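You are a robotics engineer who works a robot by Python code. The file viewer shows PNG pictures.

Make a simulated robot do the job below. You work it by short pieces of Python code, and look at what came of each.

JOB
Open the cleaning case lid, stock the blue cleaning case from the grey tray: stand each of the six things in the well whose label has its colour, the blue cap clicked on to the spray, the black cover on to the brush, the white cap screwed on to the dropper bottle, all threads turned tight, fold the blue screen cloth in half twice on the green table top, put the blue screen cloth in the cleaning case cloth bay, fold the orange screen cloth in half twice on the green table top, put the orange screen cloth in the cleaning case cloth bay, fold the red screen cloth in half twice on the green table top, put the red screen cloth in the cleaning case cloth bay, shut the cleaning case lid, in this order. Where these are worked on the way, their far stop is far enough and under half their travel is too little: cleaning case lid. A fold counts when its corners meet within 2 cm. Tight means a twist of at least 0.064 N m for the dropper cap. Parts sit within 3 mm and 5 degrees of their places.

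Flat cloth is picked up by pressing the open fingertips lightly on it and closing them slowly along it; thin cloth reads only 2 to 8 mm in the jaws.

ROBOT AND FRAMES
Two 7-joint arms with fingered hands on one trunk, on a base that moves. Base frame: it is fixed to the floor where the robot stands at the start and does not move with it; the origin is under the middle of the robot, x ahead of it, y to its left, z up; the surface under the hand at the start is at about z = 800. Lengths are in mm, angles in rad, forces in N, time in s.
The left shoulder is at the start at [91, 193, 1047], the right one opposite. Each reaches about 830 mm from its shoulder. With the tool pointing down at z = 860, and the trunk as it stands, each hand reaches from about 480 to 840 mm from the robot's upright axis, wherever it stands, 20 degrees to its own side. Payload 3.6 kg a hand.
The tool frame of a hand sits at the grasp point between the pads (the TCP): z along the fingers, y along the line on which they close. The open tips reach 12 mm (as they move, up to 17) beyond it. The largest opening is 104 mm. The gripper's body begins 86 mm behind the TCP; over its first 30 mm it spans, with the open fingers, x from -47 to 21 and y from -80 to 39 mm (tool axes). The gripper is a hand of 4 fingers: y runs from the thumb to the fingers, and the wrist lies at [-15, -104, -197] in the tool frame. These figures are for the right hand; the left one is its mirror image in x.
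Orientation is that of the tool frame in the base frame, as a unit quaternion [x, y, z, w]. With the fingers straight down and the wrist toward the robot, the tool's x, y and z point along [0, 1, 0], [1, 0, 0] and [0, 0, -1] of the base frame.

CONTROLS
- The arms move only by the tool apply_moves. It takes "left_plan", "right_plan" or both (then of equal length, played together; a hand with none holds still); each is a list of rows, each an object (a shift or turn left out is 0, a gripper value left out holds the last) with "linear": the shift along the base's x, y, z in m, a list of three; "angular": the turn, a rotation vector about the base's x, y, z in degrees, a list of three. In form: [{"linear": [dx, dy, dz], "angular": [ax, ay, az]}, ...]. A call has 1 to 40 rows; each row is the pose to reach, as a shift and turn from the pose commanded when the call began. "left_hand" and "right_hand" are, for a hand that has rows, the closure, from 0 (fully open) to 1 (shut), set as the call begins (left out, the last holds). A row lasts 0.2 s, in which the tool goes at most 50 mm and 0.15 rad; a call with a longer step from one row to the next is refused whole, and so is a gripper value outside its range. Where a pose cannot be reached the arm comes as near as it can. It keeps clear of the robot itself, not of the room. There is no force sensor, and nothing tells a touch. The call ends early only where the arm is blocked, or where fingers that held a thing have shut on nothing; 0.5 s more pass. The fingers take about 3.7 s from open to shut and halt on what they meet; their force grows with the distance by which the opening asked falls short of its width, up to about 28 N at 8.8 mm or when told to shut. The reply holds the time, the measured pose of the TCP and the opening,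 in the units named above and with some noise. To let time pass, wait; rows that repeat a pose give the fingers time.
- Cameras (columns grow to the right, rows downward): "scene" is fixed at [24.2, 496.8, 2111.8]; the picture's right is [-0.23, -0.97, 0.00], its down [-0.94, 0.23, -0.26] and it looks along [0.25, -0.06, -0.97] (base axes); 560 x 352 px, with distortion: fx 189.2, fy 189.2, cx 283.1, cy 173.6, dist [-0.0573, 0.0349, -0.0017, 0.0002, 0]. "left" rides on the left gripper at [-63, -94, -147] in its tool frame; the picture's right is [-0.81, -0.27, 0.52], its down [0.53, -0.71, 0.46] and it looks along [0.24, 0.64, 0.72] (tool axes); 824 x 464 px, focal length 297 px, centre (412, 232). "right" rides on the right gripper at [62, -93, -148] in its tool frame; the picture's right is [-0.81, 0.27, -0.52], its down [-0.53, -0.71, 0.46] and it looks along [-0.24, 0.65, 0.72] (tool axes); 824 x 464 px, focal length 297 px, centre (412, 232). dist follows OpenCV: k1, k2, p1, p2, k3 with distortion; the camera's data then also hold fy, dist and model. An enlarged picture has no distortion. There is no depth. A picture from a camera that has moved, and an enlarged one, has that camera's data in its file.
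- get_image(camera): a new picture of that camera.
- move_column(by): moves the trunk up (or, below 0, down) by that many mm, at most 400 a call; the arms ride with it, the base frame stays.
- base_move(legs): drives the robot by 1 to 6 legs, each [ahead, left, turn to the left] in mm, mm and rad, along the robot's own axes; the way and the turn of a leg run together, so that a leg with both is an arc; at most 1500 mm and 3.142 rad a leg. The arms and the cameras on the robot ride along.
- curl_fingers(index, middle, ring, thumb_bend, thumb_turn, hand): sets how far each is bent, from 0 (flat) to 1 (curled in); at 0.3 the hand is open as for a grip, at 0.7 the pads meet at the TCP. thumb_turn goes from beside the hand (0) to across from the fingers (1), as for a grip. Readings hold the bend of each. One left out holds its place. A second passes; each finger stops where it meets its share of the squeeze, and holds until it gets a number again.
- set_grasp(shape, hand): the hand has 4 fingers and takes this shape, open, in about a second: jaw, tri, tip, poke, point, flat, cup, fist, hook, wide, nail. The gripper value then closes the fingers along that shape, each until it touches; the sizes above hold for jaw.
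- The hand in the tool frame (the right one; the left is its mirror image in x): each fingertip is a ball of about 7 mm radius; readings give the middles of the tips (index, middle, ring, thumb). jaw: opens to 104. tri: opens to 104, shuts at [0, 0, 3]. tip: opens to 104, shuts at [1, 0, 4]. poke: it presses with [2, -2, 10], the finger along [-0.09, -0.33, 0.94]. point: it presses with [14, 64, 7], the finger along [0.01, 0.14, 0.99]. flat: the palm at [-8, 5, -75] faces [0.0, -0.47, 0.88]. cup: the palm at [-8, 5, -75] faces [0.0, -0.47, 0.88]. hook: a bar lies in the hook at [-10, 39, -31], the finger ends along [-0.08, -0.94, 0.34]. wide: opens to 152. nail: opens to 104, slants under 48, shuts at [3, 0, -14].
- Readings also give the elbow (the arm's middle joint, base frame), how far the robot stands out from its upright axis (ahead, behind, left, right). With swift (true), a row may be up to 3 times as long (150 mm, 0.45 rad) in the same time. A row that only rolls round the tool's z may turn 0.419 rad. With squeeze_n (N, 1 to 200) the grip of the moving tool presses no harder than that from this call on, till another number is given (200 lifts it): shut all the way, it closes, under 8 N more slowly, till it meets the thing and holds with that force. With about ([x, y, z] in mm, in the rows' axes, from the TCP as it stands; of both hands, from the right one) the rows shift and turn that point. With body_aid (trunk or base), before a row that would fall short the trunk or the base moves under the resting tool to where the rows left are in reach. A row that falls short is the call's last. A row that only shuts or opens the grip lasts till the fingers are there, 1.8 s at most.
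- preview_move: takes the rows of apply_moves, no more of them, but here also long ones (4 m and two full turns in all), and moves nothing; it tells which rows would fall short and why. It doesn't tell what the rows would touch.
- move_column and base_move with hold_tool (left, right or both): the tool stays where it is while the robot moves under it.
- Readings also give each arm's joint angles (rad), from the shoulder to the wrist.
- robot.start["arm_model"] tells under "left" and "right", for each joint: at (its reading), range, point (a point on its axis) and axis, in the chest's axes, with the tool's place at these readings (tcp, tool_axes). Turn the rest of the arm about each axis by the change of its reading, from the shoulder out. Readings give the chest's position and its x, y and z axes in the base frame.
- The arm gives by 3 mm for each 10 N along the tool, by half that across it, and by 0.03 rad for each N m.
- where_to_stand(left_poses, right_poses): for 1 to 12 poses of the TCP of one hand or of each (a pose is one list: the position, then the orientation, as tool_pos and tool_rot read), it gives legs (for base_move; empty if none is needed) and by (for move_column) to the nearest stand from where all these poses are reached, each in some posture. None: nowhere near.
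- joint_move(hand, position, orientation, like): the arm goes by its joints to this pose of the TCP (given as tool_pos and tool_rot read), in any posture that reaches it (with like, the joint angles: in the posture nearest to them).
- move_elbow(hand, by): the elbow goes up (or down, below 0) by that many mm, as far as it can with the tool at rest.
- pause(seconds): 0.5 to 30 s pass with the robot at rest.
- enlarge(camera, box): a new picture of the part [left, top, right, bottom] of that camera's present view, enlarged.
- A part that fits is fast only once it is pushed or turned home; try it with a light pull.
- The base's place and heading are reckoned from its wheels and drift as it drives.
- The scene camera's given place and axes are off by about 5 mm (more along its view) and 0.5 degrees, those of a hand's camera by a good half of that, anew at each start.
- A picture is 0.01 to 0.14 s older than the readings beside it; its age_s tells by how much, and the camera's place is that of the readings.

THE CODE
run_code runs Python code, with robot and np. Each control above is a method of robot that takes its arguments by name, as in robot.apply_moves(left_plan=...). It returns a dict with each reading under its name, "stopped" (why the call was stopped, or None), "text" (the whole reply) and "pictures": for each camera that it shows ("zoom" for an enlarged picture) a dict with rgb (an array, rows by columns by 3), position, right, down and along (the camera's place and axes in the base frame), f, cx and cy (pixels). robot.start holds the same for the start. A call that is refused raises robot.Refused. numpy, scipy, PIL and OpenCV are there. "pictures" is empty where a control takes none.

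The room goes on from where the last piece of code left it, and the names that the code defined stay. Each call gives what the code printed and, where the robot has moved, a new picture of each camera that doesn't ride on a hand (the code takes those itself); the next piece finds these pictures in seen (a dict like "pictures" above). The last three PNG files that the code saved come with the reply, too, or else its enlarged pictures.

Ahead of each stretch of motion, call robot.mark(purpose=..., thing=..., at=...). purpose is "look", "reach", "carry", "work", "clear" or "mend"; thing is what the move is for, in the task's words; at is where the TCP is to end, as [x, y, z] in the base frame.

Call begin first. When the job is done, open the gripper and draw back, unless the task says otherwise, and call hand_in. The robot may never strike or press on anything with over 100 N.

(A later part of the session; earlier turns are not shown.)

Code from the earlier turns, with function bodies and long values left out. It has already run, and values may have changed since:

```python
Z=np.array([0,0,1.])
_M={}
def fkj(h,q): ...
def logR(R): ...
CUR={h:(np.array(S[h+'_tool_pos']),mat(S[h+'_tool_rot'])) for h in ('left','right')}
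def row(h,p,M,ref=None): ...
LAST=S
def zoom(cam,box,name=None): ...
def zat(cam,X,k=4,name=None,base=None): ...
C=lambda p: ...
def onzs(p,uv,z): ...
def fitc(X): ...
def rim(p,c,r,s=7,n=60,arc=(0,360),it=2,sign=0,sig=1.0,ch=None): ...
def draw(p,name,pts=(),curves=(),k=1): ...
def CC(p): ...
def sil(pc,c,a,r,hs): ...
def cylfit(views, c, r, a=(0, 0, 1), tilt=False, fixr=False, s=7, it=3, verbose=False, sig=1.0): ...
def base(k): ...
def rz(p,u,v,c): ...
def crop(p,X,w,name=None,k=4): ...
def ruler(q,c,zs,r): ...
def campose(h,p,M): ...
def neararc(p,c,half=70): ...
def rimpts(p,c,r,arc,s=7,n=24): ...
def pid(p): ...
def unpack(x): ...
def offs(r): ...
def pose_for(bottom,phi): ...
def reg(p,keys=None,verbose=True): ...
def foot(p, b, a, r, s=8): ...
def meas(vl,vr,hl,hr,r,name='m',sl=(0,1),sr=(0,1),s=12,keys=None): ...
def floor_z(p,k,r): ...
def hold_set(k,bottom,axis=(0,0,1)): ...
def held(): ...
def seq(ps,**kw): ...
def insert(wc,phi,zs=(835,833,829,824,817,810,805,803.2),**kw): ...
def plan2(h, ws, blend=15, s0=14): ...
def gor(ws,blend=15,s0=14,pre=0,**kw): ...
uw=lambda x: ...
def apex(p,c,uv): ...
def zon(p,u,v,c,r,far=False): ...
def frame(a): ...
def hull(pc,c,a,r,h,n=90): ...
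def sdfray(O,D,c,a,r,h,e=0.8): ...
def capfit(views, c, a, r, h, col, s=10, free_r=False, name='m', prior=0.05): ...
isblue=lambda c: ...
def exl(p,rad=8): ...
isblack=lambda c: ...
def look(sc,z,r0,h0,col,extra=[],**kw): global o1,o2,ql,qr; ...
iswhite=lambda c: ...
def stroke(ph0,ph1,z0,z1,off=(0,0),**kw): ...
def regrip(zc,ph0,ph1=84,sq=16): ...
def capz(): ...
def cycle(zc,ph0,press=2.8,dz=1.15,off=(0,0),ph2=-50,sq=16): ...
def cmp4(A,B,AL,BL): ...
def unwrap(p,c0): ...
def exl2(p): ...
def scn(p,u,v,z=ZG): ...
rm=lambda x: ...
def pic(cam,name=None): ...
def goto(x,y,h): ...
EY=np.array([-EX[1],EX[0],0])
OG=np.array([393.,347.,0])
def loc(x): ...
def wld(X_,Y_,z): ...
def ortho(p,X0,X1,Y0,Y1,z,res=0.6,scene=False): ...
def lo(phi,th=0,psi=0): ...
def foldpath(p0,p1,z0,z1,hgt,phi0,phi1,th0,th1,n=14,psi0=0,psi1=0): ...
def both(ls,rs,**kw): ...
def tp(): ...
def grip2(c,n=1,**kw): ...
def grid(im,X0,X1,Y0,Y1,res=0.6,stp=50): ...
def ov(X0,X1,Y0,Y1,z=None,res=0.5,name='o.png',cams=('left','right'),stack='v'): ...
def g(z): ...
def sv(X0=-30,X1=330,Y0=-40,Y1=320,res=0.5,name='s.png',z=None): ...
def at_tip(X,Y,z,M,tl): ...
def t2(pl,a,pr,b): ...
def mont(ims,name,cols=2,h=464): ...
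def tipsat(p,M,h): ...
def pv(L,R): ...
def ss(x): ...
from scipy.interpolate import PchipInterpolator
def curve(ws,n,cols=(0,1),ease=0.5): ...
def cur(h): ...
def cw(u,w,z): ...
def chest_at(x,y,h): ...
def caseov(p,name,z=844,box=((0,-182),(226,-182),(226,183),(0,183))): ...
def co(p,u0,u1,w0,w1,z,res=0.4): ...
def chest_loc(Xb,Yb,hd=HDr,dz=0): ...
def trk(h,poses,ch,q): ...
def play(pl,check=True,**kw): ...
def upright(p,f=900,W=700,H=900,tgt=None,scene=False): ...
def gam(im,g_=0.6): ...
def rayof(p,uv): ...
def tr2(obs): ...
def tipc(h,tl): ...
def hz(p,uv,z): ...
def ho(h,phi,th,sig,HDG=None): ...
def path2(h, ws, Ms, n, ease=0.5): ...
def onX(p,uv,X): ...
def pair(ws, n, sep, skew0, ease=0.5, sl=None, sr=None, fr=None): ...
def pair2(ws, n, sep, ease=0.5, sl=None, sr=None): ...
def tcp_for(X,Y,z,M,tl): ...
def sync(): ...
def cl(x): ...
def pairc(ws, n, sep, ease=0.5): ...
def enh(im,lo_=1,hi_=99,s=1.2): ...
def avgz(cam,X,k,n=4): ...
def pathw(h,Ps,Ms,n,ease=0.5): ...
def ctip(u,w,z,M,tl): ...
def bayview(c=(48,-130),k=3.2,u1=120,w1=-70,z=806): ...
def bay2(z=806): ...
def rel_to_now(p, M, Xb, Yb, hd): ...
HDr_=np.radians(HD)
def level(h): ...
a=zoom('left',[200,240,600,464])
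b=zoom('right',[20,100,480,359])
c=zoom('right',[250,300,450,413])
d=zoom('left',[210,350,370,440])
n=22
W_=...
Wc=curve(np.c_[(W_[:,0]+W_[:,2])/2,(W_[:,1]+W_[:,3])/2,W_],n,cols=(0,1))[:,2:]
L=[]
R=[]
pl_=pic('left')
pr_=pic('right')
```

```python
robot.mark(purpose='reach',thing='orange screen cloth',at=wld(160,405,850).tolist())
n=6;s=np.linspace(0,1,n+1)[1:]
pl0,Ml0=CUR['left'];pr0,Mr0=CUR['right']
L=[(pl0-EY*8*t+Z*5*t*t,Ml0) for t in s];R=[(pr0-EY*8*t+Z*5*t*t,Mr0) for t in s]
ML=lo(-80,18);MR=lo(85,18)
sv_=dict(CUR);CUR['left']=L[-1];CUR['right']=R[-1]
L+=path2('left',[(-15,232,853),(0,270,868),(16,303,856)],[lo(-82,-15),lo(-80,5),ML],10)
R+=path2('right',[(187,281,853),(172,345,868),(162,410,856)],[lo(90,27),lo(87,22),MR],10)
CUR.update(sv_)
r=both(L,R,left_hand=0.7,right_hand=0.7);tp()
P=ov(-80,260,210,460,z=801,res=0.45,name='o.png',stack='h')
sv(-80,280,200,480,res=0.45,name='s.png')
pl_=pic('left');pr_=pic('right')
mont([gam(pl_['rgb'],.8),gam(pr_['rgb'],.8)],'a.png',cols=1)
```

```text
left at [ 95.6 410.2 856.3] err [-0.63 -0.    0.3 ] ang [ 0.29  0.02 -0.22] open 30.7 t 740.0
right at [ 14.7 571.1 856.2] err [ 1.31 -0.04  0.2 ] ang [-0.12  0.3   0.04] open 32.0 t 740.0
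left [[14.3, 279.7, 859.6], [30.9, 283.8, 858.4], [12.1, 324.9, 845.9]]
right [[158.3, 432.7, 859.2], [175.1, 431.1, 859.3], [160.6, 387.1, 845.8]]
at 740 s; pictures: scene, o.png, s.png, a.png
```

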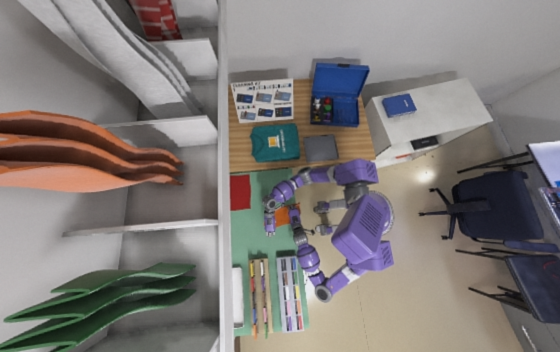

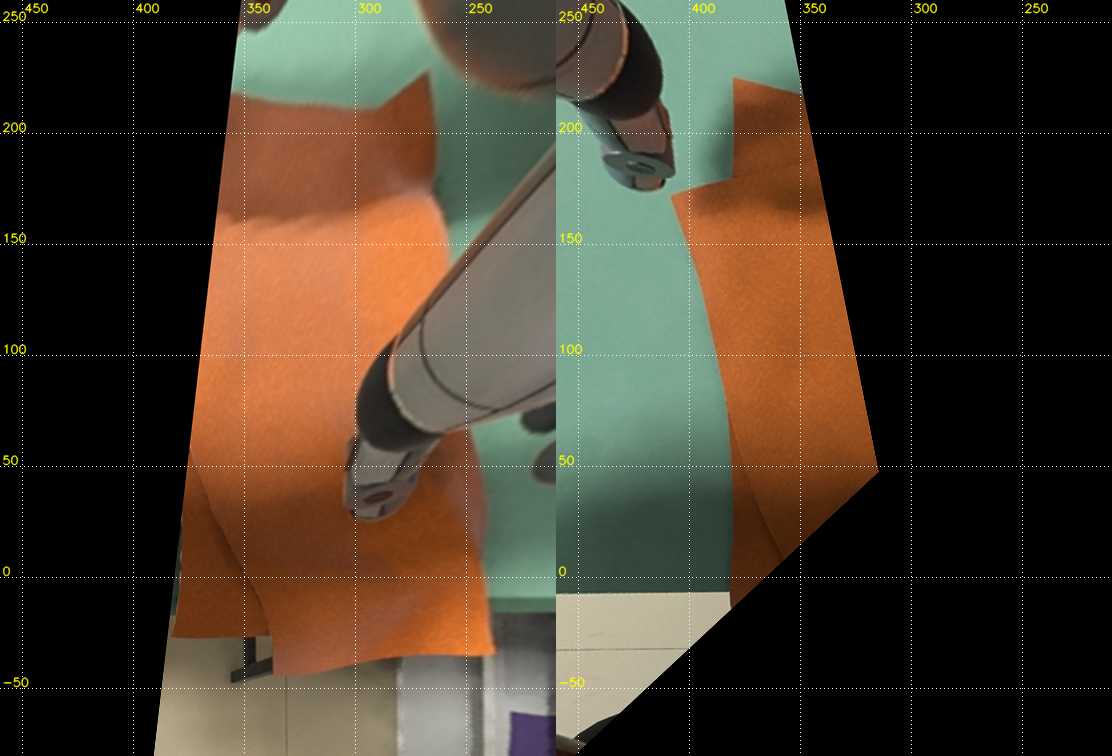

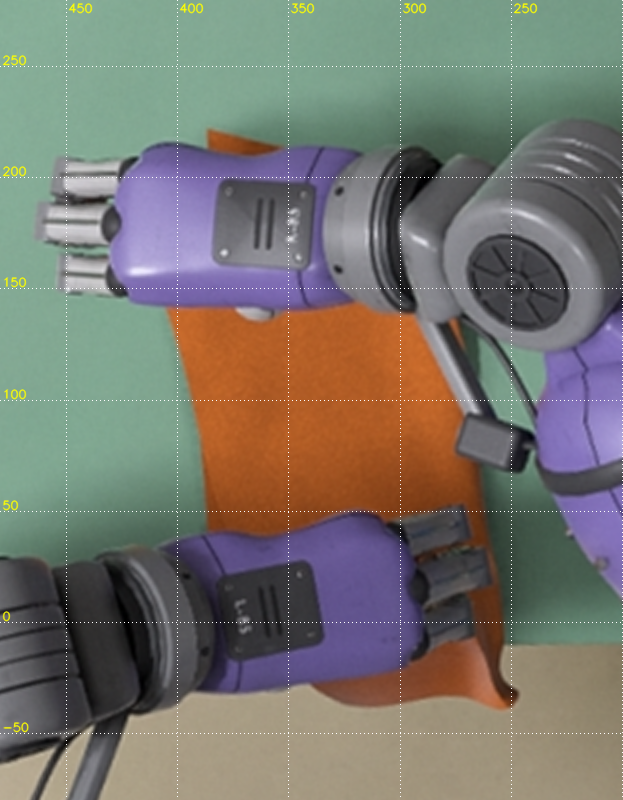

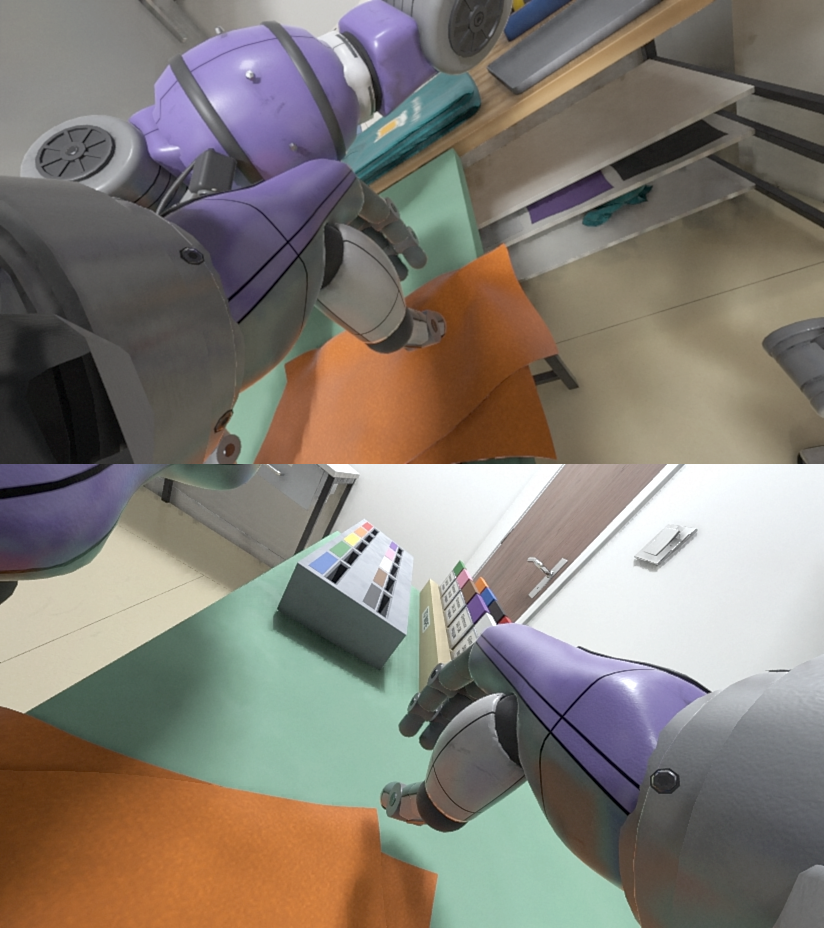

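```python
robot.mark(purpose='work',thing='orange screen cloth',at=wld(207,388,820).tolist())
TL=np.array(LAST['left_fingertips'][3]);TR=np.array(LAST['right_fingertips'][3])
L=[at_tip(*q,ML,TL) for q in [(13,331,838),(14,338,824),(14,340,814),(14,340,809.6)]]
R=[at_tip(*q,MR,TR) for q in [(159,390,838),(158,392,824),(158,392,814),(158,392,808.9)]]
s=[.04,.13,.27,.43,.59,.73,.84,.9]
L+=[at_tip(14+39*t,340+26*t,809.6,lo(-80-12*t,18),TL) for t in s];R+=[at_tip(158+47.4*t,392-25.3*t,808.9+0.6*t,lo(85-12*t,18),TR) for t in s]
r=both(L,R);tp()
P=ov(-80,260,210,460,z=801,res=0.45,name='o.png',stack='h')
sv(-80,280,200,480,res=0.45,name='s.png')
pl_=pic('left');pr_=pic('right')
mont([gam(pl_['rgb'],.8),gam(pr_['rgb'],.8)],'a.png',cols=1)
```

```text
left at [ 62.5 448.5 820.9] err [-0.62 -0.36  0.9 ] ang [ 0.07 -0.13 -0.04] open 31.2 t 742.9
right at [ 40.7 610.8 820.4] err [ 0.8  -0.97  0.66] ang [-0.3  -0.11  0.12] open 31.5 t 742.9
left [[42.6, 319.1, 824.3], [59.6, 320.1, 823.0], [49.2, 363.5, 810.7]]
right [[206.1, 413.5, 823.2], [222.3, 408.8, 823.2], [199.4, 369.2, 810.7]]
at 743 s; pictures: scene, o.png, s.png, a.png
```

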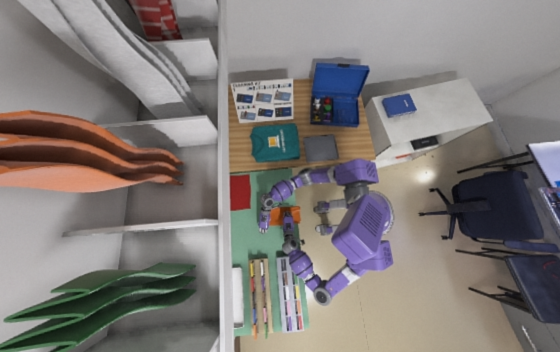

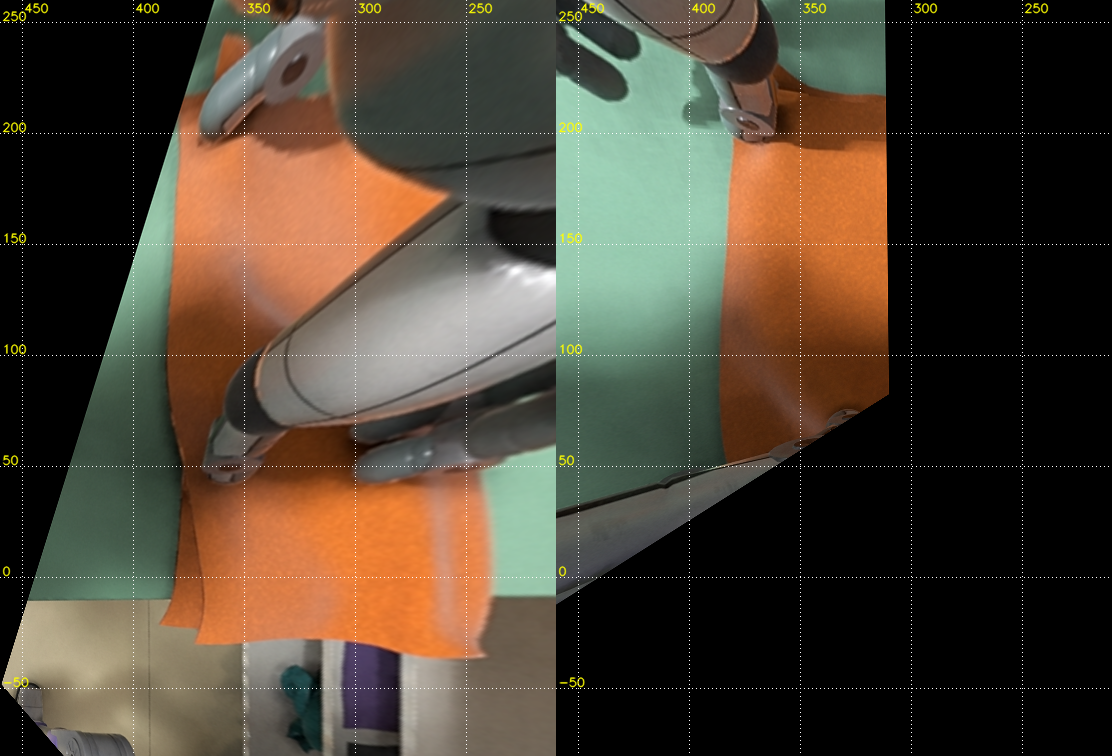

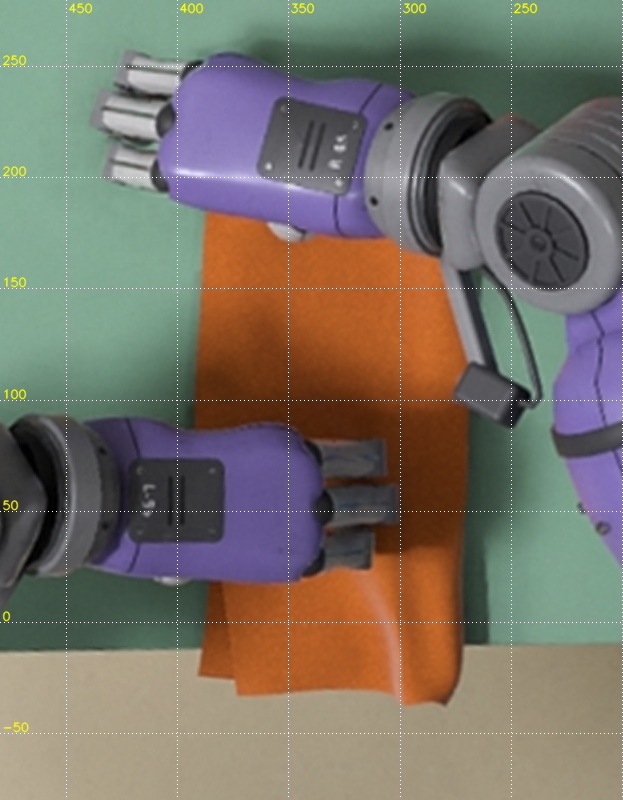

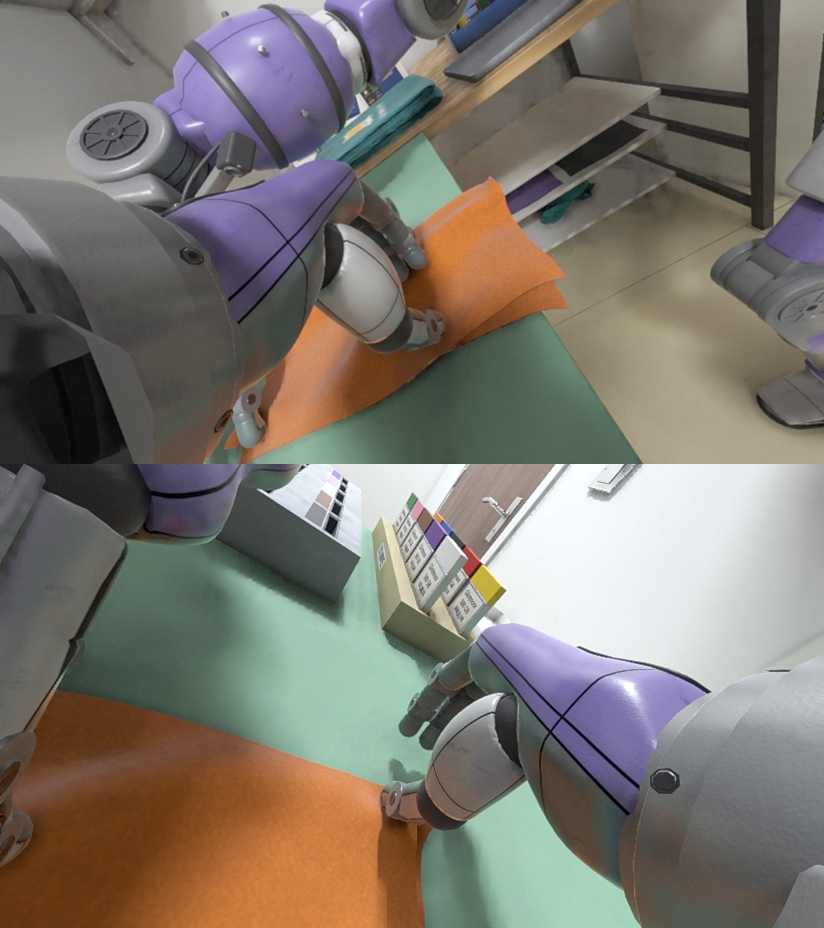

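```python
a=zat('left',wld(215,365,803),6);b=zat('right',wld(215,355,803),4)
mont([gam(a['rgb'],.8),gam(b['rgb'],.8)],'a.png',cols=1)
```

```text
at 743 s; pictures: a.png
```

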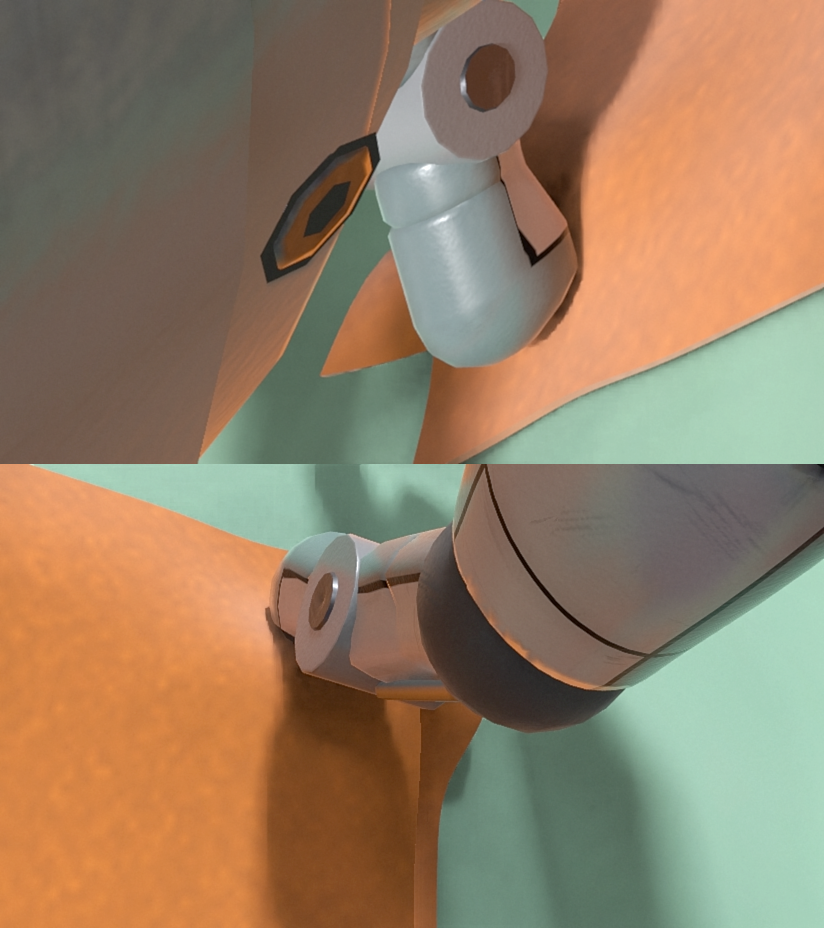

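```python
ML=lo(-90.8,18);MR=lo(74.2,18)
s=[.2,.55,.85,1]
L=[at_tip(49.1+6*t,363.4+12*t,809.6,ML,TL) for t in s];R=[at_tip(200.7+5*t,369.2+1*t,809.5,MR,TR) for t in s]
L+=[at_tip(55,375.4,z,ML,TL) for z in (814,826)]+[at_tip(52,372,845,ML,TL),at_tip(46,368,862,ML,TL)]
R+=[at_tip(205.7,370,z,MR,TR) for z in (814,826)]+[at_tip(203,370,845,MR,TR),at_tip(198,370,862,MR,TR)]
r=both(L,R);tp()
P=ov(-80,260,210,460,z=801,res=0.45,name='o.png',stack='h')
a=zat('left',wld(-15,365,800),4);b=zat('right',wld(215,355,803),3.5)
mont([gam(a['rgb'],.8),gam(b['rgb'],.8)],'a.png',cols=1)
```

```text
left at [ 57.1 446.1 872.1] err [-0.99 -0.41 -0.3 ] ang [ 0.07 -0.13 -0.04] open 32.5 t 745.1
right at [ 40.2 608.9 872.8] err [ 1.47 -0.36  0.5 ] ang [-0.3  -0.11  0.12] open 32.2 t 745.1
left [[39.4, 324.1, 875.5], [56.4, 325.0, 874.2], [46.0, 368.4, 861.9]]
right [[204.2, 413.7, 875.6], [220.3, 409.0, 875.6], [197.4, 368.6, 863.2]]
at 745 s; pictures: scene, o.png, a.png
```

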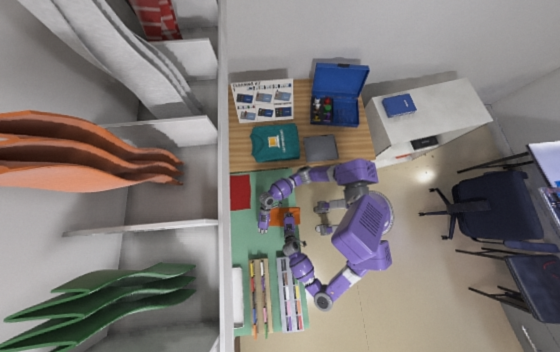

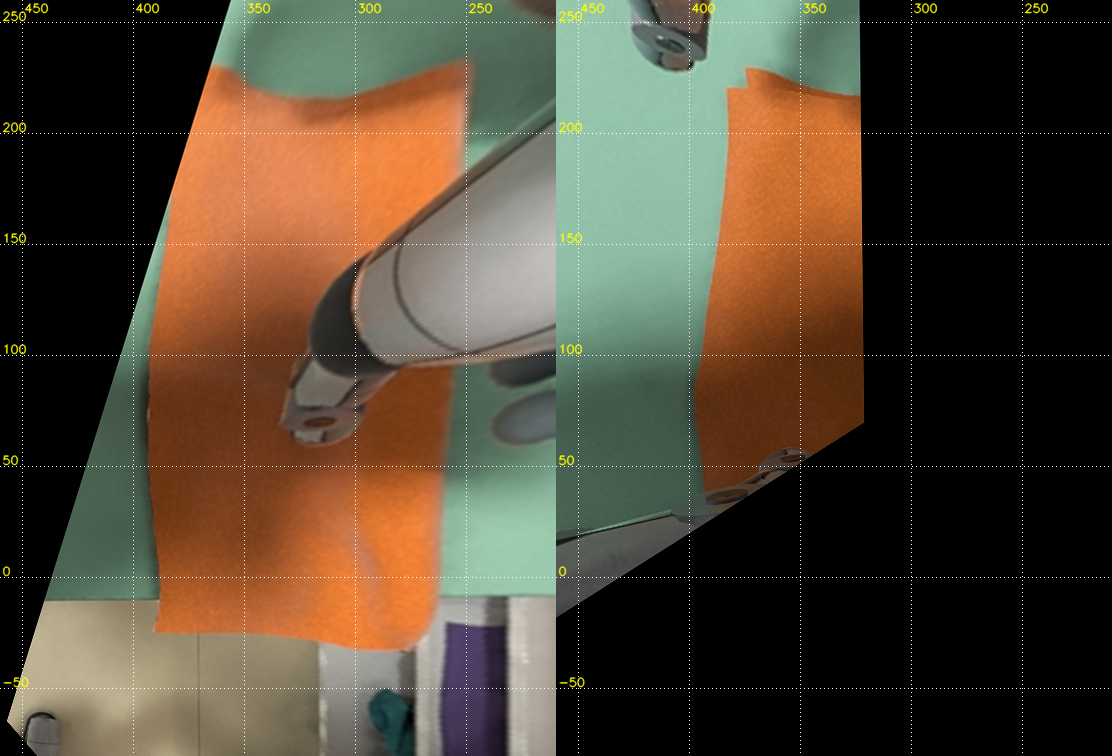

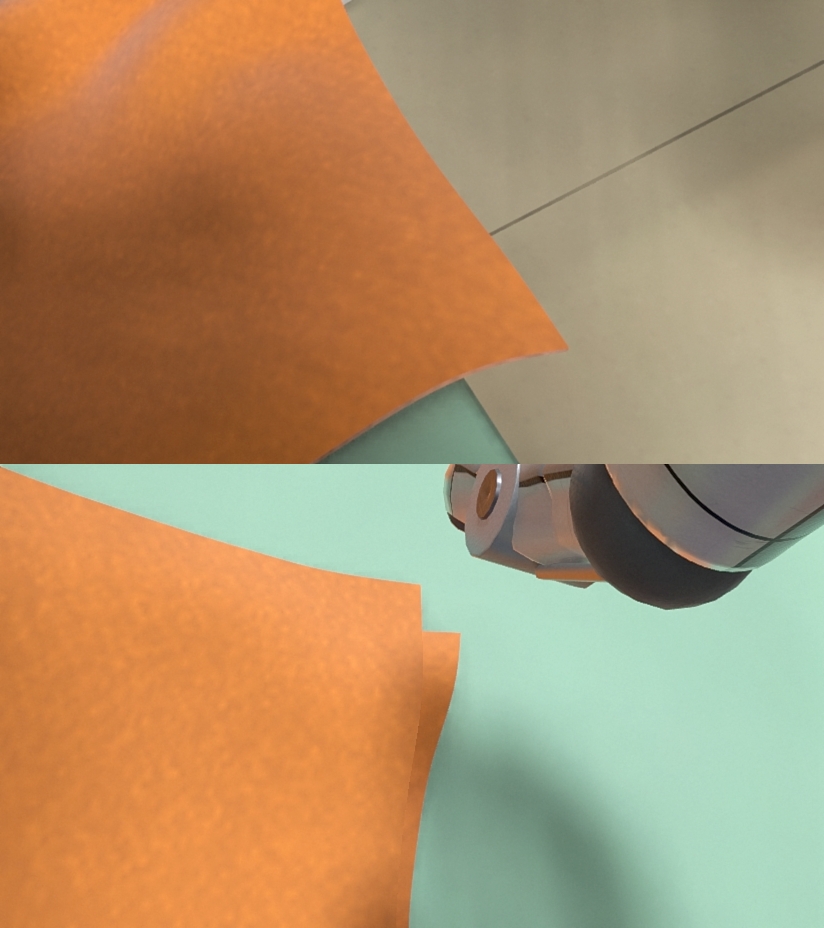

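```python
robot.mark(purpose='reach',thing='orange screen cloth',at=wld(-70,288,803).tolist())
b=wld(-515,330,0);r=goto(b[0],b[1],HDr_-0.01);sync()
print(cur('left'),cur('right'))
SL=SR=23
ML=ho('left',0,66,SL);MR=ho('right',0,66,SR)
n=14
L=path2('left',[(-125,365,855),(-100,374,818),(-70,372,802)],[ho('left',-32,36,14),ho('left',-6,60,21),ML],n)
R=path2('right',[(0,310,885),(-55,292,875),(-82,286,835),(-70,288,802)],[lo(52,26),ho('right',16,44,12),ho('right',2,58,20),MR],n)
r=both(L,R,left_hand=0.5,right_hand=0.5);tp()
for h in ('left','right'): e=r[h+'_elbow'];print(h,loc(e),e[2],r[h+'_joint angles'])
a=zat('left',wld(-22,325,798),4);b=zat('right',wld(-22,340,798),4)
mont([gam(a['rgb'],.8),gam(b['rgb'],.8)],'a.png',cols=1)
zs=sv(-70,260,220,440,res=0.4,name='s.png',z=802)
```

```text
base [-14.5, -104.4, 1.396] None [-6.6, -59.6, 1201.8] [0.1548, 0.8855, -0.4382] t 746.9
left moved since [0.2 0.3 0.1]
right moved since [-0.6 -0.3  0.2]
[-122.09  321.78  872.94] [ 34.8  366.03 873.07]
left at [ 14.7 335.3 801.6] err [ 0.07 -0.76 -0.4 ] ang [-0.03 -0.08  0.05] open 51.2 t 751.3
right at [ 97.8 322.6 801.4] err [ 0.2  -0.31 -0.6 ] ang [-0.04  0.19  0.16] open 50.7 t 751.3
left [[-56.4, 364.6, 831.4], [-50.5, 380.2, 828.5], [-82.1, 371.1, 769.0]]
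right [[-55.1, 295.9, 830.9], [-49.3, 277.8, 828.0], [-81.2, 288.9, 768.9]]
left [-521.75  558.25] 892.0 [0.108, 0.14, -0.333, 1.639, 0.101, 0.559, 0.08]
right [-507.43   71.5 ] 892.0 [0.183, 0.264, -0.494, 1.625, 0.401, 0.586, -0.129]
at 751 s; pictures: scene, a.png, s.png
```

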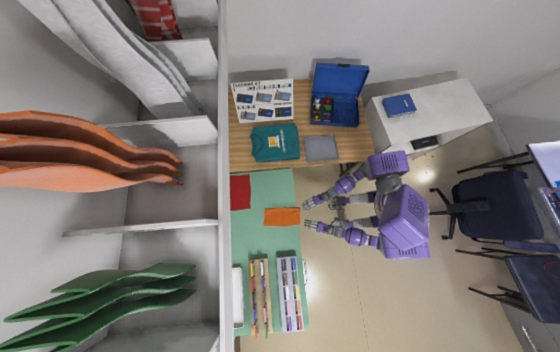

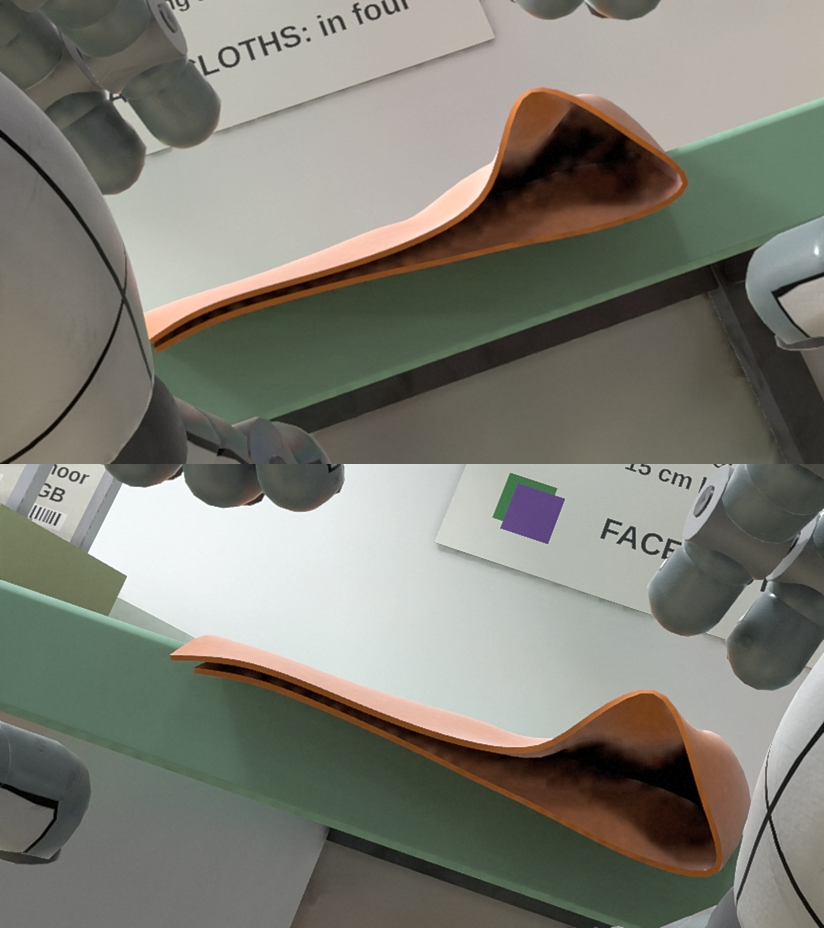

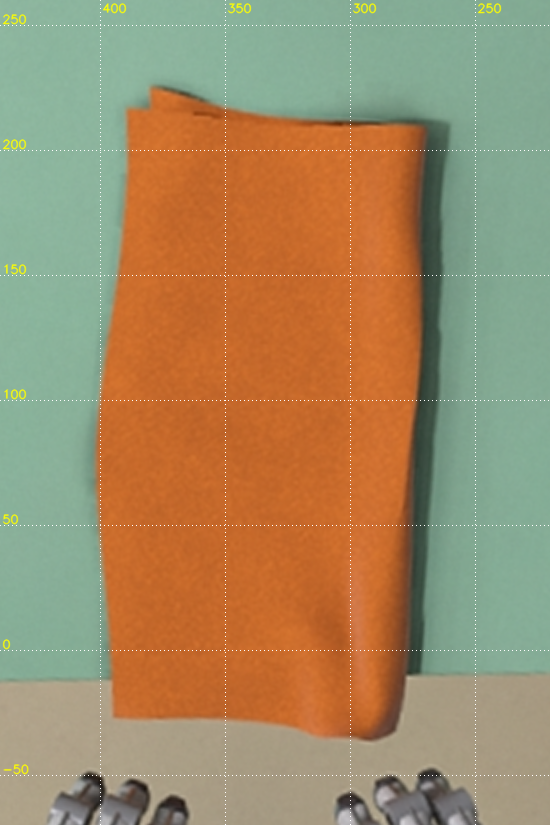

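```python
print('peak',tr2([(C(a),(538,89)),(C(b),(647,692-464))]))
print('nose',tr2([(C(a),(686,182)),(C(b),(719,868-464))]))
print('corners',onX(C(b),(171,657-464),-23),onX(C(b),(195,671-464),-21))
def line3(p1,uv1,uv2,p2,uv3,uv4):
    o1,d1=rayof(p1,uv1);_,d2=rayof(p1,uv2);o2,d3=rayof(p2,uv3);_,d4=rayof(p2,uv4)
    n1=np.cross(d1,d2);n2=np.cross(d3,d4);out=[]
    for Y in (290,370):
        x=np.linalg.solve(np.array([n1,n2,EY]),[n1@o1,n2@o2,Y+OG@EY]);out.append(np.r_[loc(x),x[2]].round(1))
    return out
print('top edge',onX(C(a),(760,122),-8),onX(C(b),(80,607-464),-8))
P=ov(-60,40,240,420,z=798.3,res=0.3,name='o.png',stack='h')
```

```text
peak (array([-38. , 296.5, 816.1]), array([0.5, 0.5]))
nose (array([-29.4, 274.2, 791.2]), array([0.3, 0.3]))
corners [-23.  386.3 794.6] [-21.  381.7 793.6]
top edge [ -8.  244.8 798.9] [ -8.  415.  798.6]
at 751 s; pictures: o.png
```

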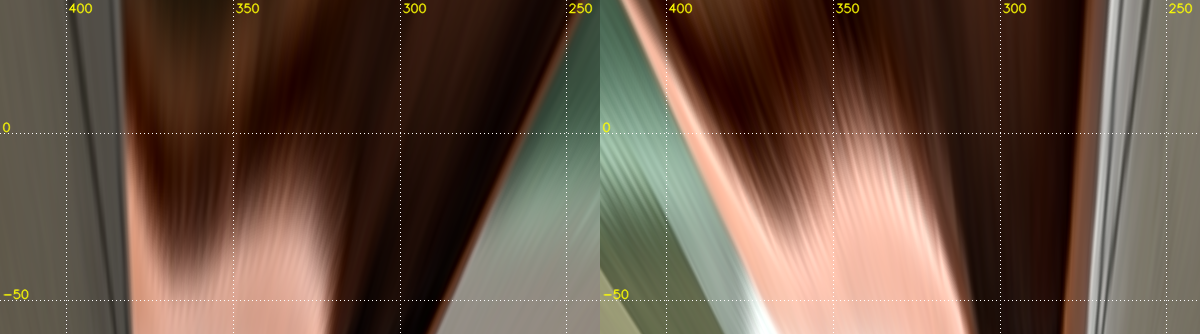

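```python
robot.mark(purpose='reach',thing='orange screen cloth',at=wld(-21,293,806).tolist())
L=path2('left',[(-40,370,802),(-19.5,368,804)],[ML,ML],6);R=path2('right',[(-40,291,803),(-21,293,805)],[MR,MR],6)
r=both(L,R,left_hand=0.6,right_hand=0.42)
L=[(wld(-19.5,368,806),ML)]*11;R=[(wld(-21,293,806),MR)]*11
r=both(L,R,left_hand=1.0,right_hand=1.0,squeeze_n=15);tp()
print(r['left_fingertips'],r['right_fingertips'])
a=zat('left',wld(-22,325,800),4);b=zat('right',wld(-22,340,800),4)
mont([gam(a['rgb'],.8),gam(b['rgb'],.8)],'a.png',cols=1)
zs=sv(-70,260,220,440,res=0.4,name='s.png',z=802)
```

```text
left at [ 26.  384.9 804. ] err [-0.48 -0.41  0.  ] ang [-0.15 -0.12  0.12] open 41.6 t 753.1
right at [101.  372.3 804.7] err [ 0.68  0.21 -0.3 ] ang [-0.04  0.19  0.16] open 58.8 t 753.1
left at [ 25.7 384.2 807.8] err [-0.78 -1.11  1.8 ] ang [ 0.21 -0.14  0.08] open 0.0 t 755.8
right at [100.7 371.4 807.5] err [ 0.38 -0.69  1.5 ] ang [0.12 0.21 0.15] open 0.0 t 755.8
left [[-16.8, 360.6, 810.7], [-9.6, 376.2, 808.7], [-20.2, 366.5, 797.5]]
right [[-17.8, 300.8, 812.0], [-11.1, 283.4, 806.6], [-22.1, 294.4, 797.7]]
[[-6.4, 4.2, 5.4], [10.8, 5.3, 6.1], [26.7, 2.3, -1.4], [-0.1, -9.2, 5.1]] [[7.0, 5.6, 4.8], [-12.3, 3.5, 5.6], [-27.2, 1.7, 0.7], [0.3, -9.2, 4.0]]
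at 757 s; pictures: scene, a.png, s.png
```

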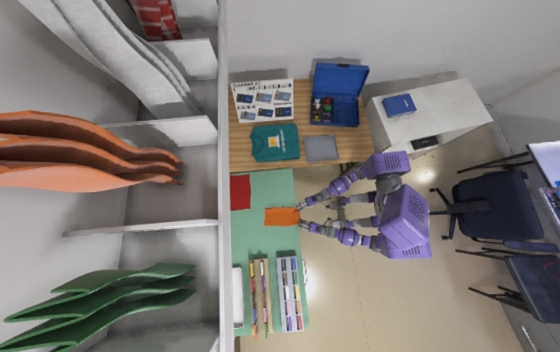

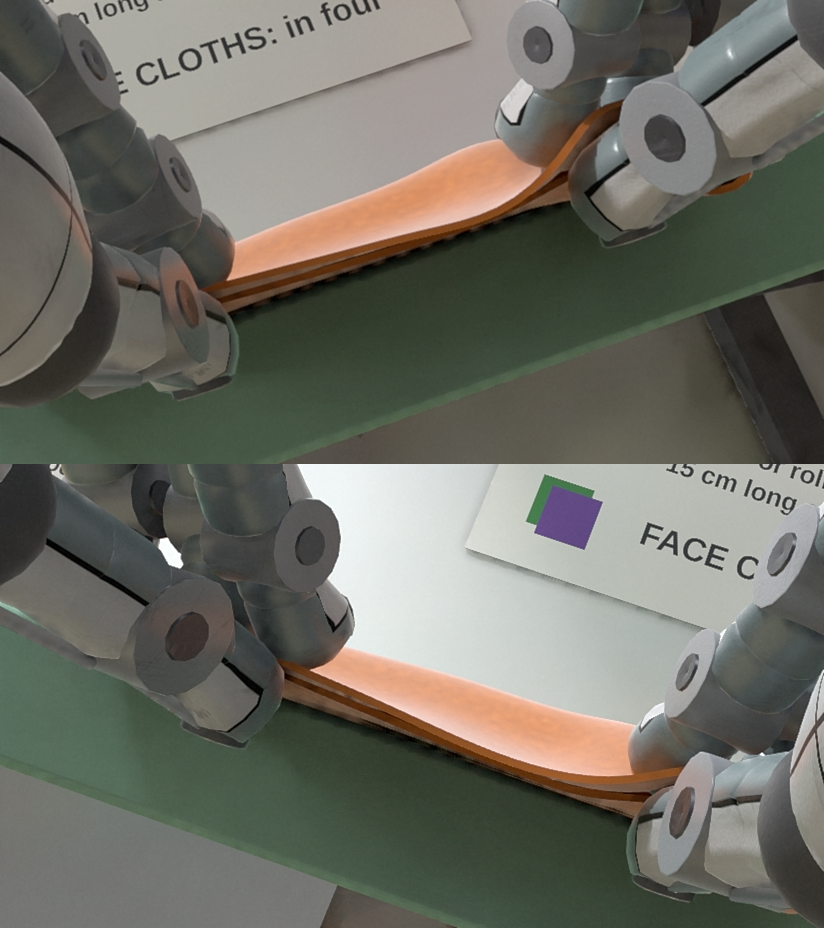

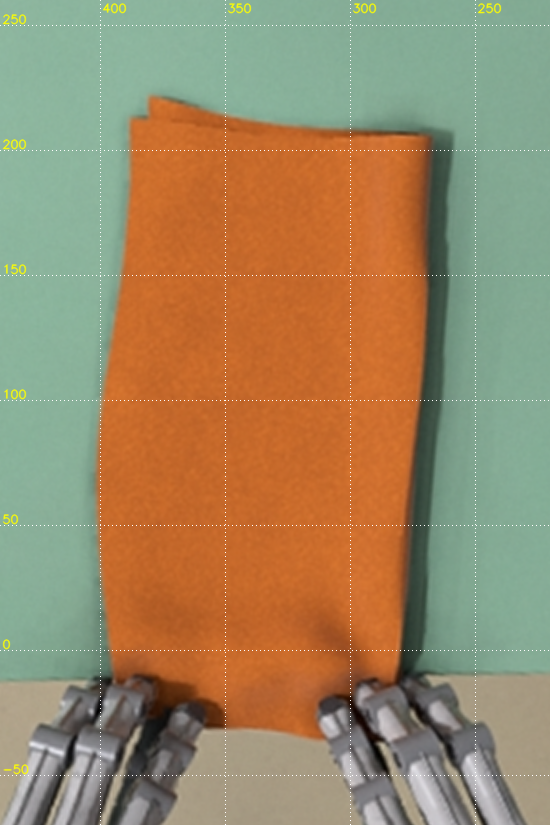

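```python
robot.mark(purpose='work',thing='orange screen cloth',at=wld(-121,291,905).tolist())
L,R=pair2([[-20.2,330.5,806,0,66,-1.1],[-27,330,821,0.3,64,-0.8],[-70,329,864,1.5,57,0.5],[-121,328,905,2.5,50,1.4]],15,75)
r=both(L,R)
print(r['left_fingertips'],r['right_fingertips'])
for h in ('left','right'): e=r[h+'_elbow'];print(h,loc(e),e[2],r[h+'_joint angles'])
pl_=pic('left');pr_=pic('right')
mont([gam(pl_['rgb'],.8),gam(pr_['rgb'],.8)],'a.png',cols=1)
sv(-100,150,230,440,res=0.35,name='s.png')
```

```text
left at [ 12.9 283.2 904.2] err [-0.04 -0.56 -0.8 ] ang [0.1  0.1  0.01] open 0.0 t 761.1
right at [ 87.7 274.  904.1] err [ 0.42  0.16 -0.9 ] ang [ 0.04  0.06 -0.08] open 0.0 t 761.1
[[-3.3, 0.8, 3.2], [12.8, 4.5, 4.8], [27.3, 2.2, -0.9], [5.3, -8.0, 3.7]] [[5.6, 2.3, 4.2], [-11.2, 2.1, 4.8], [-27.3, 0.0, 0.0], [0.3, -9.2, 4.0]]
left [-553.08  628.21] 919.0 [-0.017, 0.386, -0.548, 2.334, 2.005, 0.442, -1.737]
right [-595.88  112.16] 917.0 [-0.122, 0.117, -0.278, 2.325, 0.412, -0.202, -0.206]
at 761 s; pictures: scene, a.png, s.png
```

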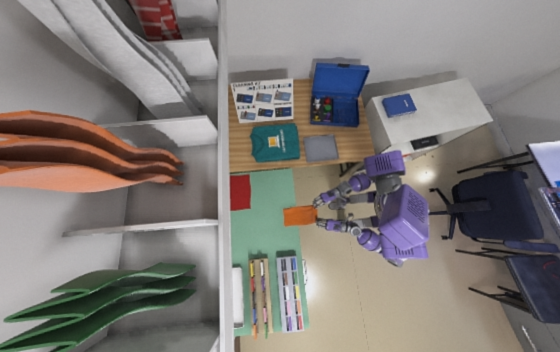

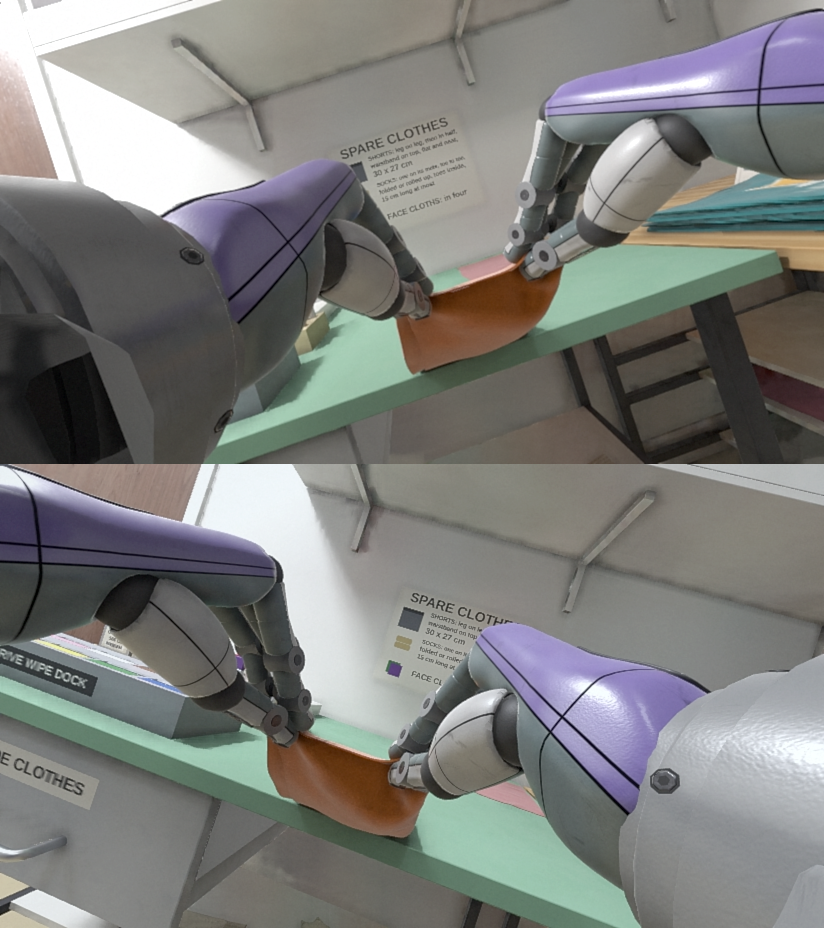

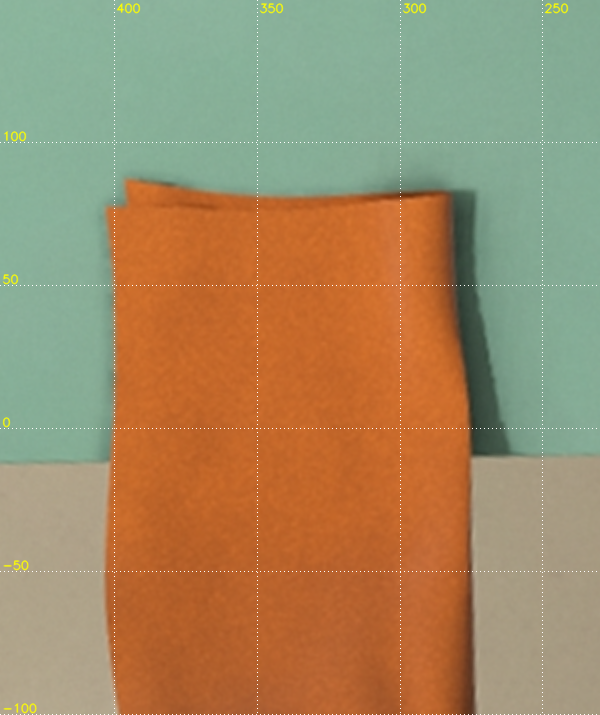

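```python
robot.mark(purpose='work',thing='orange screen cloth',at=wld(73,301,832).tolist())
L,R=pair2([[-121,328,905,2.5,50,1.4],[-72,330,922,2.5,31,1.2],[-20,333,921,2,9,0.5],[35,336,890,1,-11,-0.5],[73,338.5,832,0,-22,-1.2]],21,75)
r=both(L,R)
print(r['left_fingertips'],r['right_fingertips'])
for h in ('left','right'): e=r[h+'_elbow'];print(h,loc(e),e[2],r[h+'_joint angles'])
pl_=pic('left');pr_=pic('right')
mont([gam(pl_['rgb'],.8),gam(pr_['rgb'],.8)],'a.png',cols=1)
P=ov(-60,140,240,440,z=802,res=0.4,name='o.png',stack='h')
```

```text
NOT RUN: left hand would fall short: row 7, 8, 9, 10, 11, 12, 13, 14, 15, 16, 17, 18, 19, 20, 21 (row 7: joint 5 at its end (1 is at the shoulder); short by 11.0 mm and 0.087 rad; another posture of the arm reaches the last pose; with body_aid the robot looks for a place from which the rows are in reach)
left fingertips at the last pose, as now bent (base frame): [[37.0, 479.0, 830.0], [24.0, 480.0, 822.0], [8.0, 480.0, 822.0], [29.0, 470.0, 830.0]]
right fingertips at the last pose, as now bent (base frame): [[100.0, 468.0, 829.0], [115.0, 463.0, 822.0], [131.0, 458.0, 822.0], [104.0, 457.0, 831.0]]
Traceback (most recent call last):
  File "code310", line 3, in <module>
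    r=both(L,R)
  File "code122", line 4, in both
    def both(ls,rs,**kw): return play({'left':ls,'right':rs},**kw)
                                 ~~~~^^^^^^^^^^^^^^^^^^^^^^^^^^^^^
  File "code211", line 12, in play
    return _play0(out,check,**kw)
  File "code22", line 36, in play
    if 'fall short' in t: print('NOT RUN:',t[:700]);raise RuntimeError('preview')
                                                    ^^^^^^^^^^^^^^^^^^^^^^^^^^^^^
RuntimeError: preview
at 761 s; pictures: scene
```

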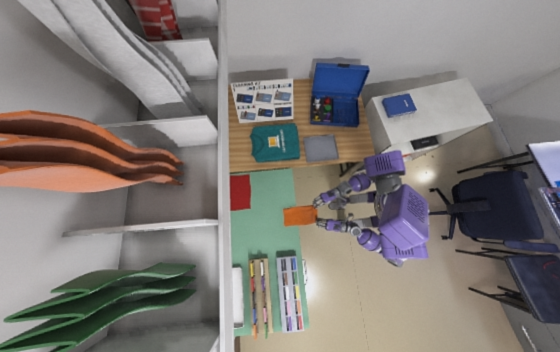

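```python
print(_M['left'][5])
ch=(np.array(LAST['chest position']),np.array(LAST['chest axes']).T)
q=np.array(LAST['left_joint angles']);
def selfmotion(h,q,sgn,N=60,st=0.04):
    q=q.copy();x0,R0_,J,P=fkj(h,q);prev=None
    for i in range(N):
        x,R_,J,P=fkj(h,q);nv=np.linalg.svd(J)[2][-1]
        if prev is None: nv*=sgn*np.sign(nv[1])
        elif nv@prev<0: nv=-nv
        prev=nv;q=q+st*nv
        for _ in range(3):
            x,R_,J,P=fkj(h,q);q=q+np.linalg.pinv(J)@np.r_[x0-x,200*logR(R0_@R_.T)]
        e=ch[0]+ch[1]@P[3]
        if i%5==4: print(q.round(2),np.r_[loc(e),e[2]].round())
selfmotion('left',q,-1,N=90)
```

```text
[[-1.15  2.97]
 [-0.4   2.57]
 [-2.57  2.57]
 [ 0.03  2.51]
 [-2.86  2.86]
 [-2.01  2.01]
 [-3.    3.  ]]
[-0.07  0.31 -0.48  2.33  2.08  0.35 -1.85] [-569.  606.  918.]
[-0.1   0.24 -0.44  2.33  2.18  0.29 -1.99] [-580.  587.  919.]
[-0.12  0.19 -0.4   2.33  2.29  0.24 -2.13] [-588.  573.  920.]
[-0.14  0.15 -0.38  2.33  2.42  0.21 -2.27] [-593.  561.  921.]
[-0.15  0.12 -0.36  2.33  2.55  0.19 -2.42] [-597.  552.  922.]
[-0.16  0.09 -0.34  2.33  2.68  0.17 -2.56] [-600.  545.  922.]
[-0.17  0.07 -0.33  2.33  2.82  0.16 -2.71] [-602.  538.  923.]
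[-0.18  0.05 -0.32  2.33  2.95  0.15 -2.85] [-604.  532.  924.]
[-0.18  0.03 -0.31  2.33  3.09  0.15 -3.  ] [-606.  526.  925.]
[-0.19  0.01 -0.3   2.33  3.22  0.15 -3.14] [-608.  520.  926.]
[-0.19 -0.01 -0.28  2.33  3.36  0.16 -3.29] [-609.  514.  927.]
[-0.2  -0.03 -0.27  2.33  3.49  0.16 -3.43] [-611.  508.  929.]
[-0.21 -0.06 -0.26  2.33  3.63  0.17 -3.58] [-612.  501.  930.]
[-0.21 -0.09 -0.25  2.33  3.76  0.19 -3.72] [-614.  492.  932.]
[-0.22 -0.12 -0.23  2.33  3.89  0.21 -3.87] [-615.  482.  934.]
[-0.23 -0.16 -0.21  2.33  4.01  0.25 -4.01] [-616.  470.  937.]
[-0.24 -0.22 -0.18  2.33  4.13  0.3  -4.15] [-617.  453.  942.]
[-0.26 -0.3  -0.14  2.33  4.22  0.37 -4.28] [-616.  430.  949.]
at 761 s; pictures: none, as the robot has not moved
```

```python
print(cur('left'), cur('right'), LAST['left_joint angles'])
def pair3(ws,ns,sep):
    # rows: X,Y,z,phi,theta,line angle,sigL,sigR ; ns rows per leg, smooth through the waypoints
    ws=np.array(ws,float);t=np.r_[0,np.cumsum(ns)];Wc=PchipInterpolator(t,ws)(np.arange(1,t[-1]+1));L=[];R=[]
    for X_,Y_,z,ph,th,al,sl,sr in Wc:
        a=np.radians(al);d=np.array([-np.sin(a),np.cos(a)])*sep/2
        L.append((wld(X_+d[0],Y_+d[1],z),ho('left',ph,th,sl)));R.append((wld(X_-d[0],Y_-d[1],z),ho('right',ph,th,sr)))
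    return L,R
def pvt(L,R):
    try: return robot.preview_move(left_plan=[row('left',*x) for x in L],right_plan=[row('right',*x) for x in R])['text'].split('\n')[0][:170]
    except Exception as e: return 'REF '+str(e)[:100]
w0=[-121,328,905,2.5,50,1.4,23,23]
for thu in (50,62,72):
    for sg in (23,32,42):
        ws=[w0,[-112,328,908,2.5,thu,1.4,sg,23],[-72,330,921,2.5,36,1.2,sg,23],[-20,333,921,2,9,0.5,(sg+23)/2,23],[35,336,890,1,-11,-0.5,23,23],[73,338.5,832,0,-22,-1.2,23,23]]
        L,R=pair3(ws,[4,6,5,5,6],75);print(thu,sg,pvt(L,R))
```

```text
[-121.92  365.49  905.  ] [-120.08  290.51  905.  ] [-0.017, 0.386, -0.548, 2.334, 2.005, 0.442, -1.737]
50 23 left hand would fall short: row 12, 13, 14, 15, 16, 17, 18, 19, 20, 21, 22, 23, 24, 25, 26 (row 12: joint 5 at its end (1 is at the shoulder); short by 4.0 mm and 0.035 r
50 32 left hand would fall short: row 13, 14, 15, 16, 17, 18, 19, 20, 21, 22, 23, 24, 25, 26 (row 13: joint 5 at its end (1 is at the shoulder); short by 10.0 mm and 0.087 rad;
50 42 left hand would fall short: row 14, 15, 16, 17, 18, 19, 20, 21, 22, 23, 24, 25, 26 (row 14: joint 3, 5 at its end (1 is at the shoulder); short by 3.0 mm and 0.035 rad; a
62 23 left hand would fall short: row 12, 13, 14, 15, 16, 17, 18, 19, 20, 21, 22, 23, 24, 25, 26 (row 12: joint 5 at its end (1 is at the shoulder); short by 5.0 mm and 0.052 r
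62 32 left hand would fall short: row 13, 14, 15, 16, 17, 18, 19, 20, 21, 22, 23, 24, 25, 26 (row 13: joint 5 at its end (1 is at the shoulder); short by 10.0 mm and 0.087 rad;
62 42 left hand would fall short: row 14, 15, 16, 17, 18, 19, 20, 21, 22, 23, 24, 25, 26 (row 14: joint 3, 5 at its end (1 is at the shoulder); short by 4.0 mm and 0.035 rad; a
72 23 left hand would fall short: row 12, 13, 14, 15, 16, 17, 18, 19, 20, 21, 22, 23, 24, 25, 26 (row 12: joint 5 at its end (1 is at the shoulder); short by 7.0 mm and 0.07 ra
72 32 left hand would fall short: row 13, 14, 15, 16, 17, 18, 19, 20, 21, 22, 23, 24, 25, 26 (row 13: joint 5 at its end (1 is at the shoulder); short by 12.0 mm and 0.105 rad;
72 42 every row is in reach
at 761 s; pictures: scene
```

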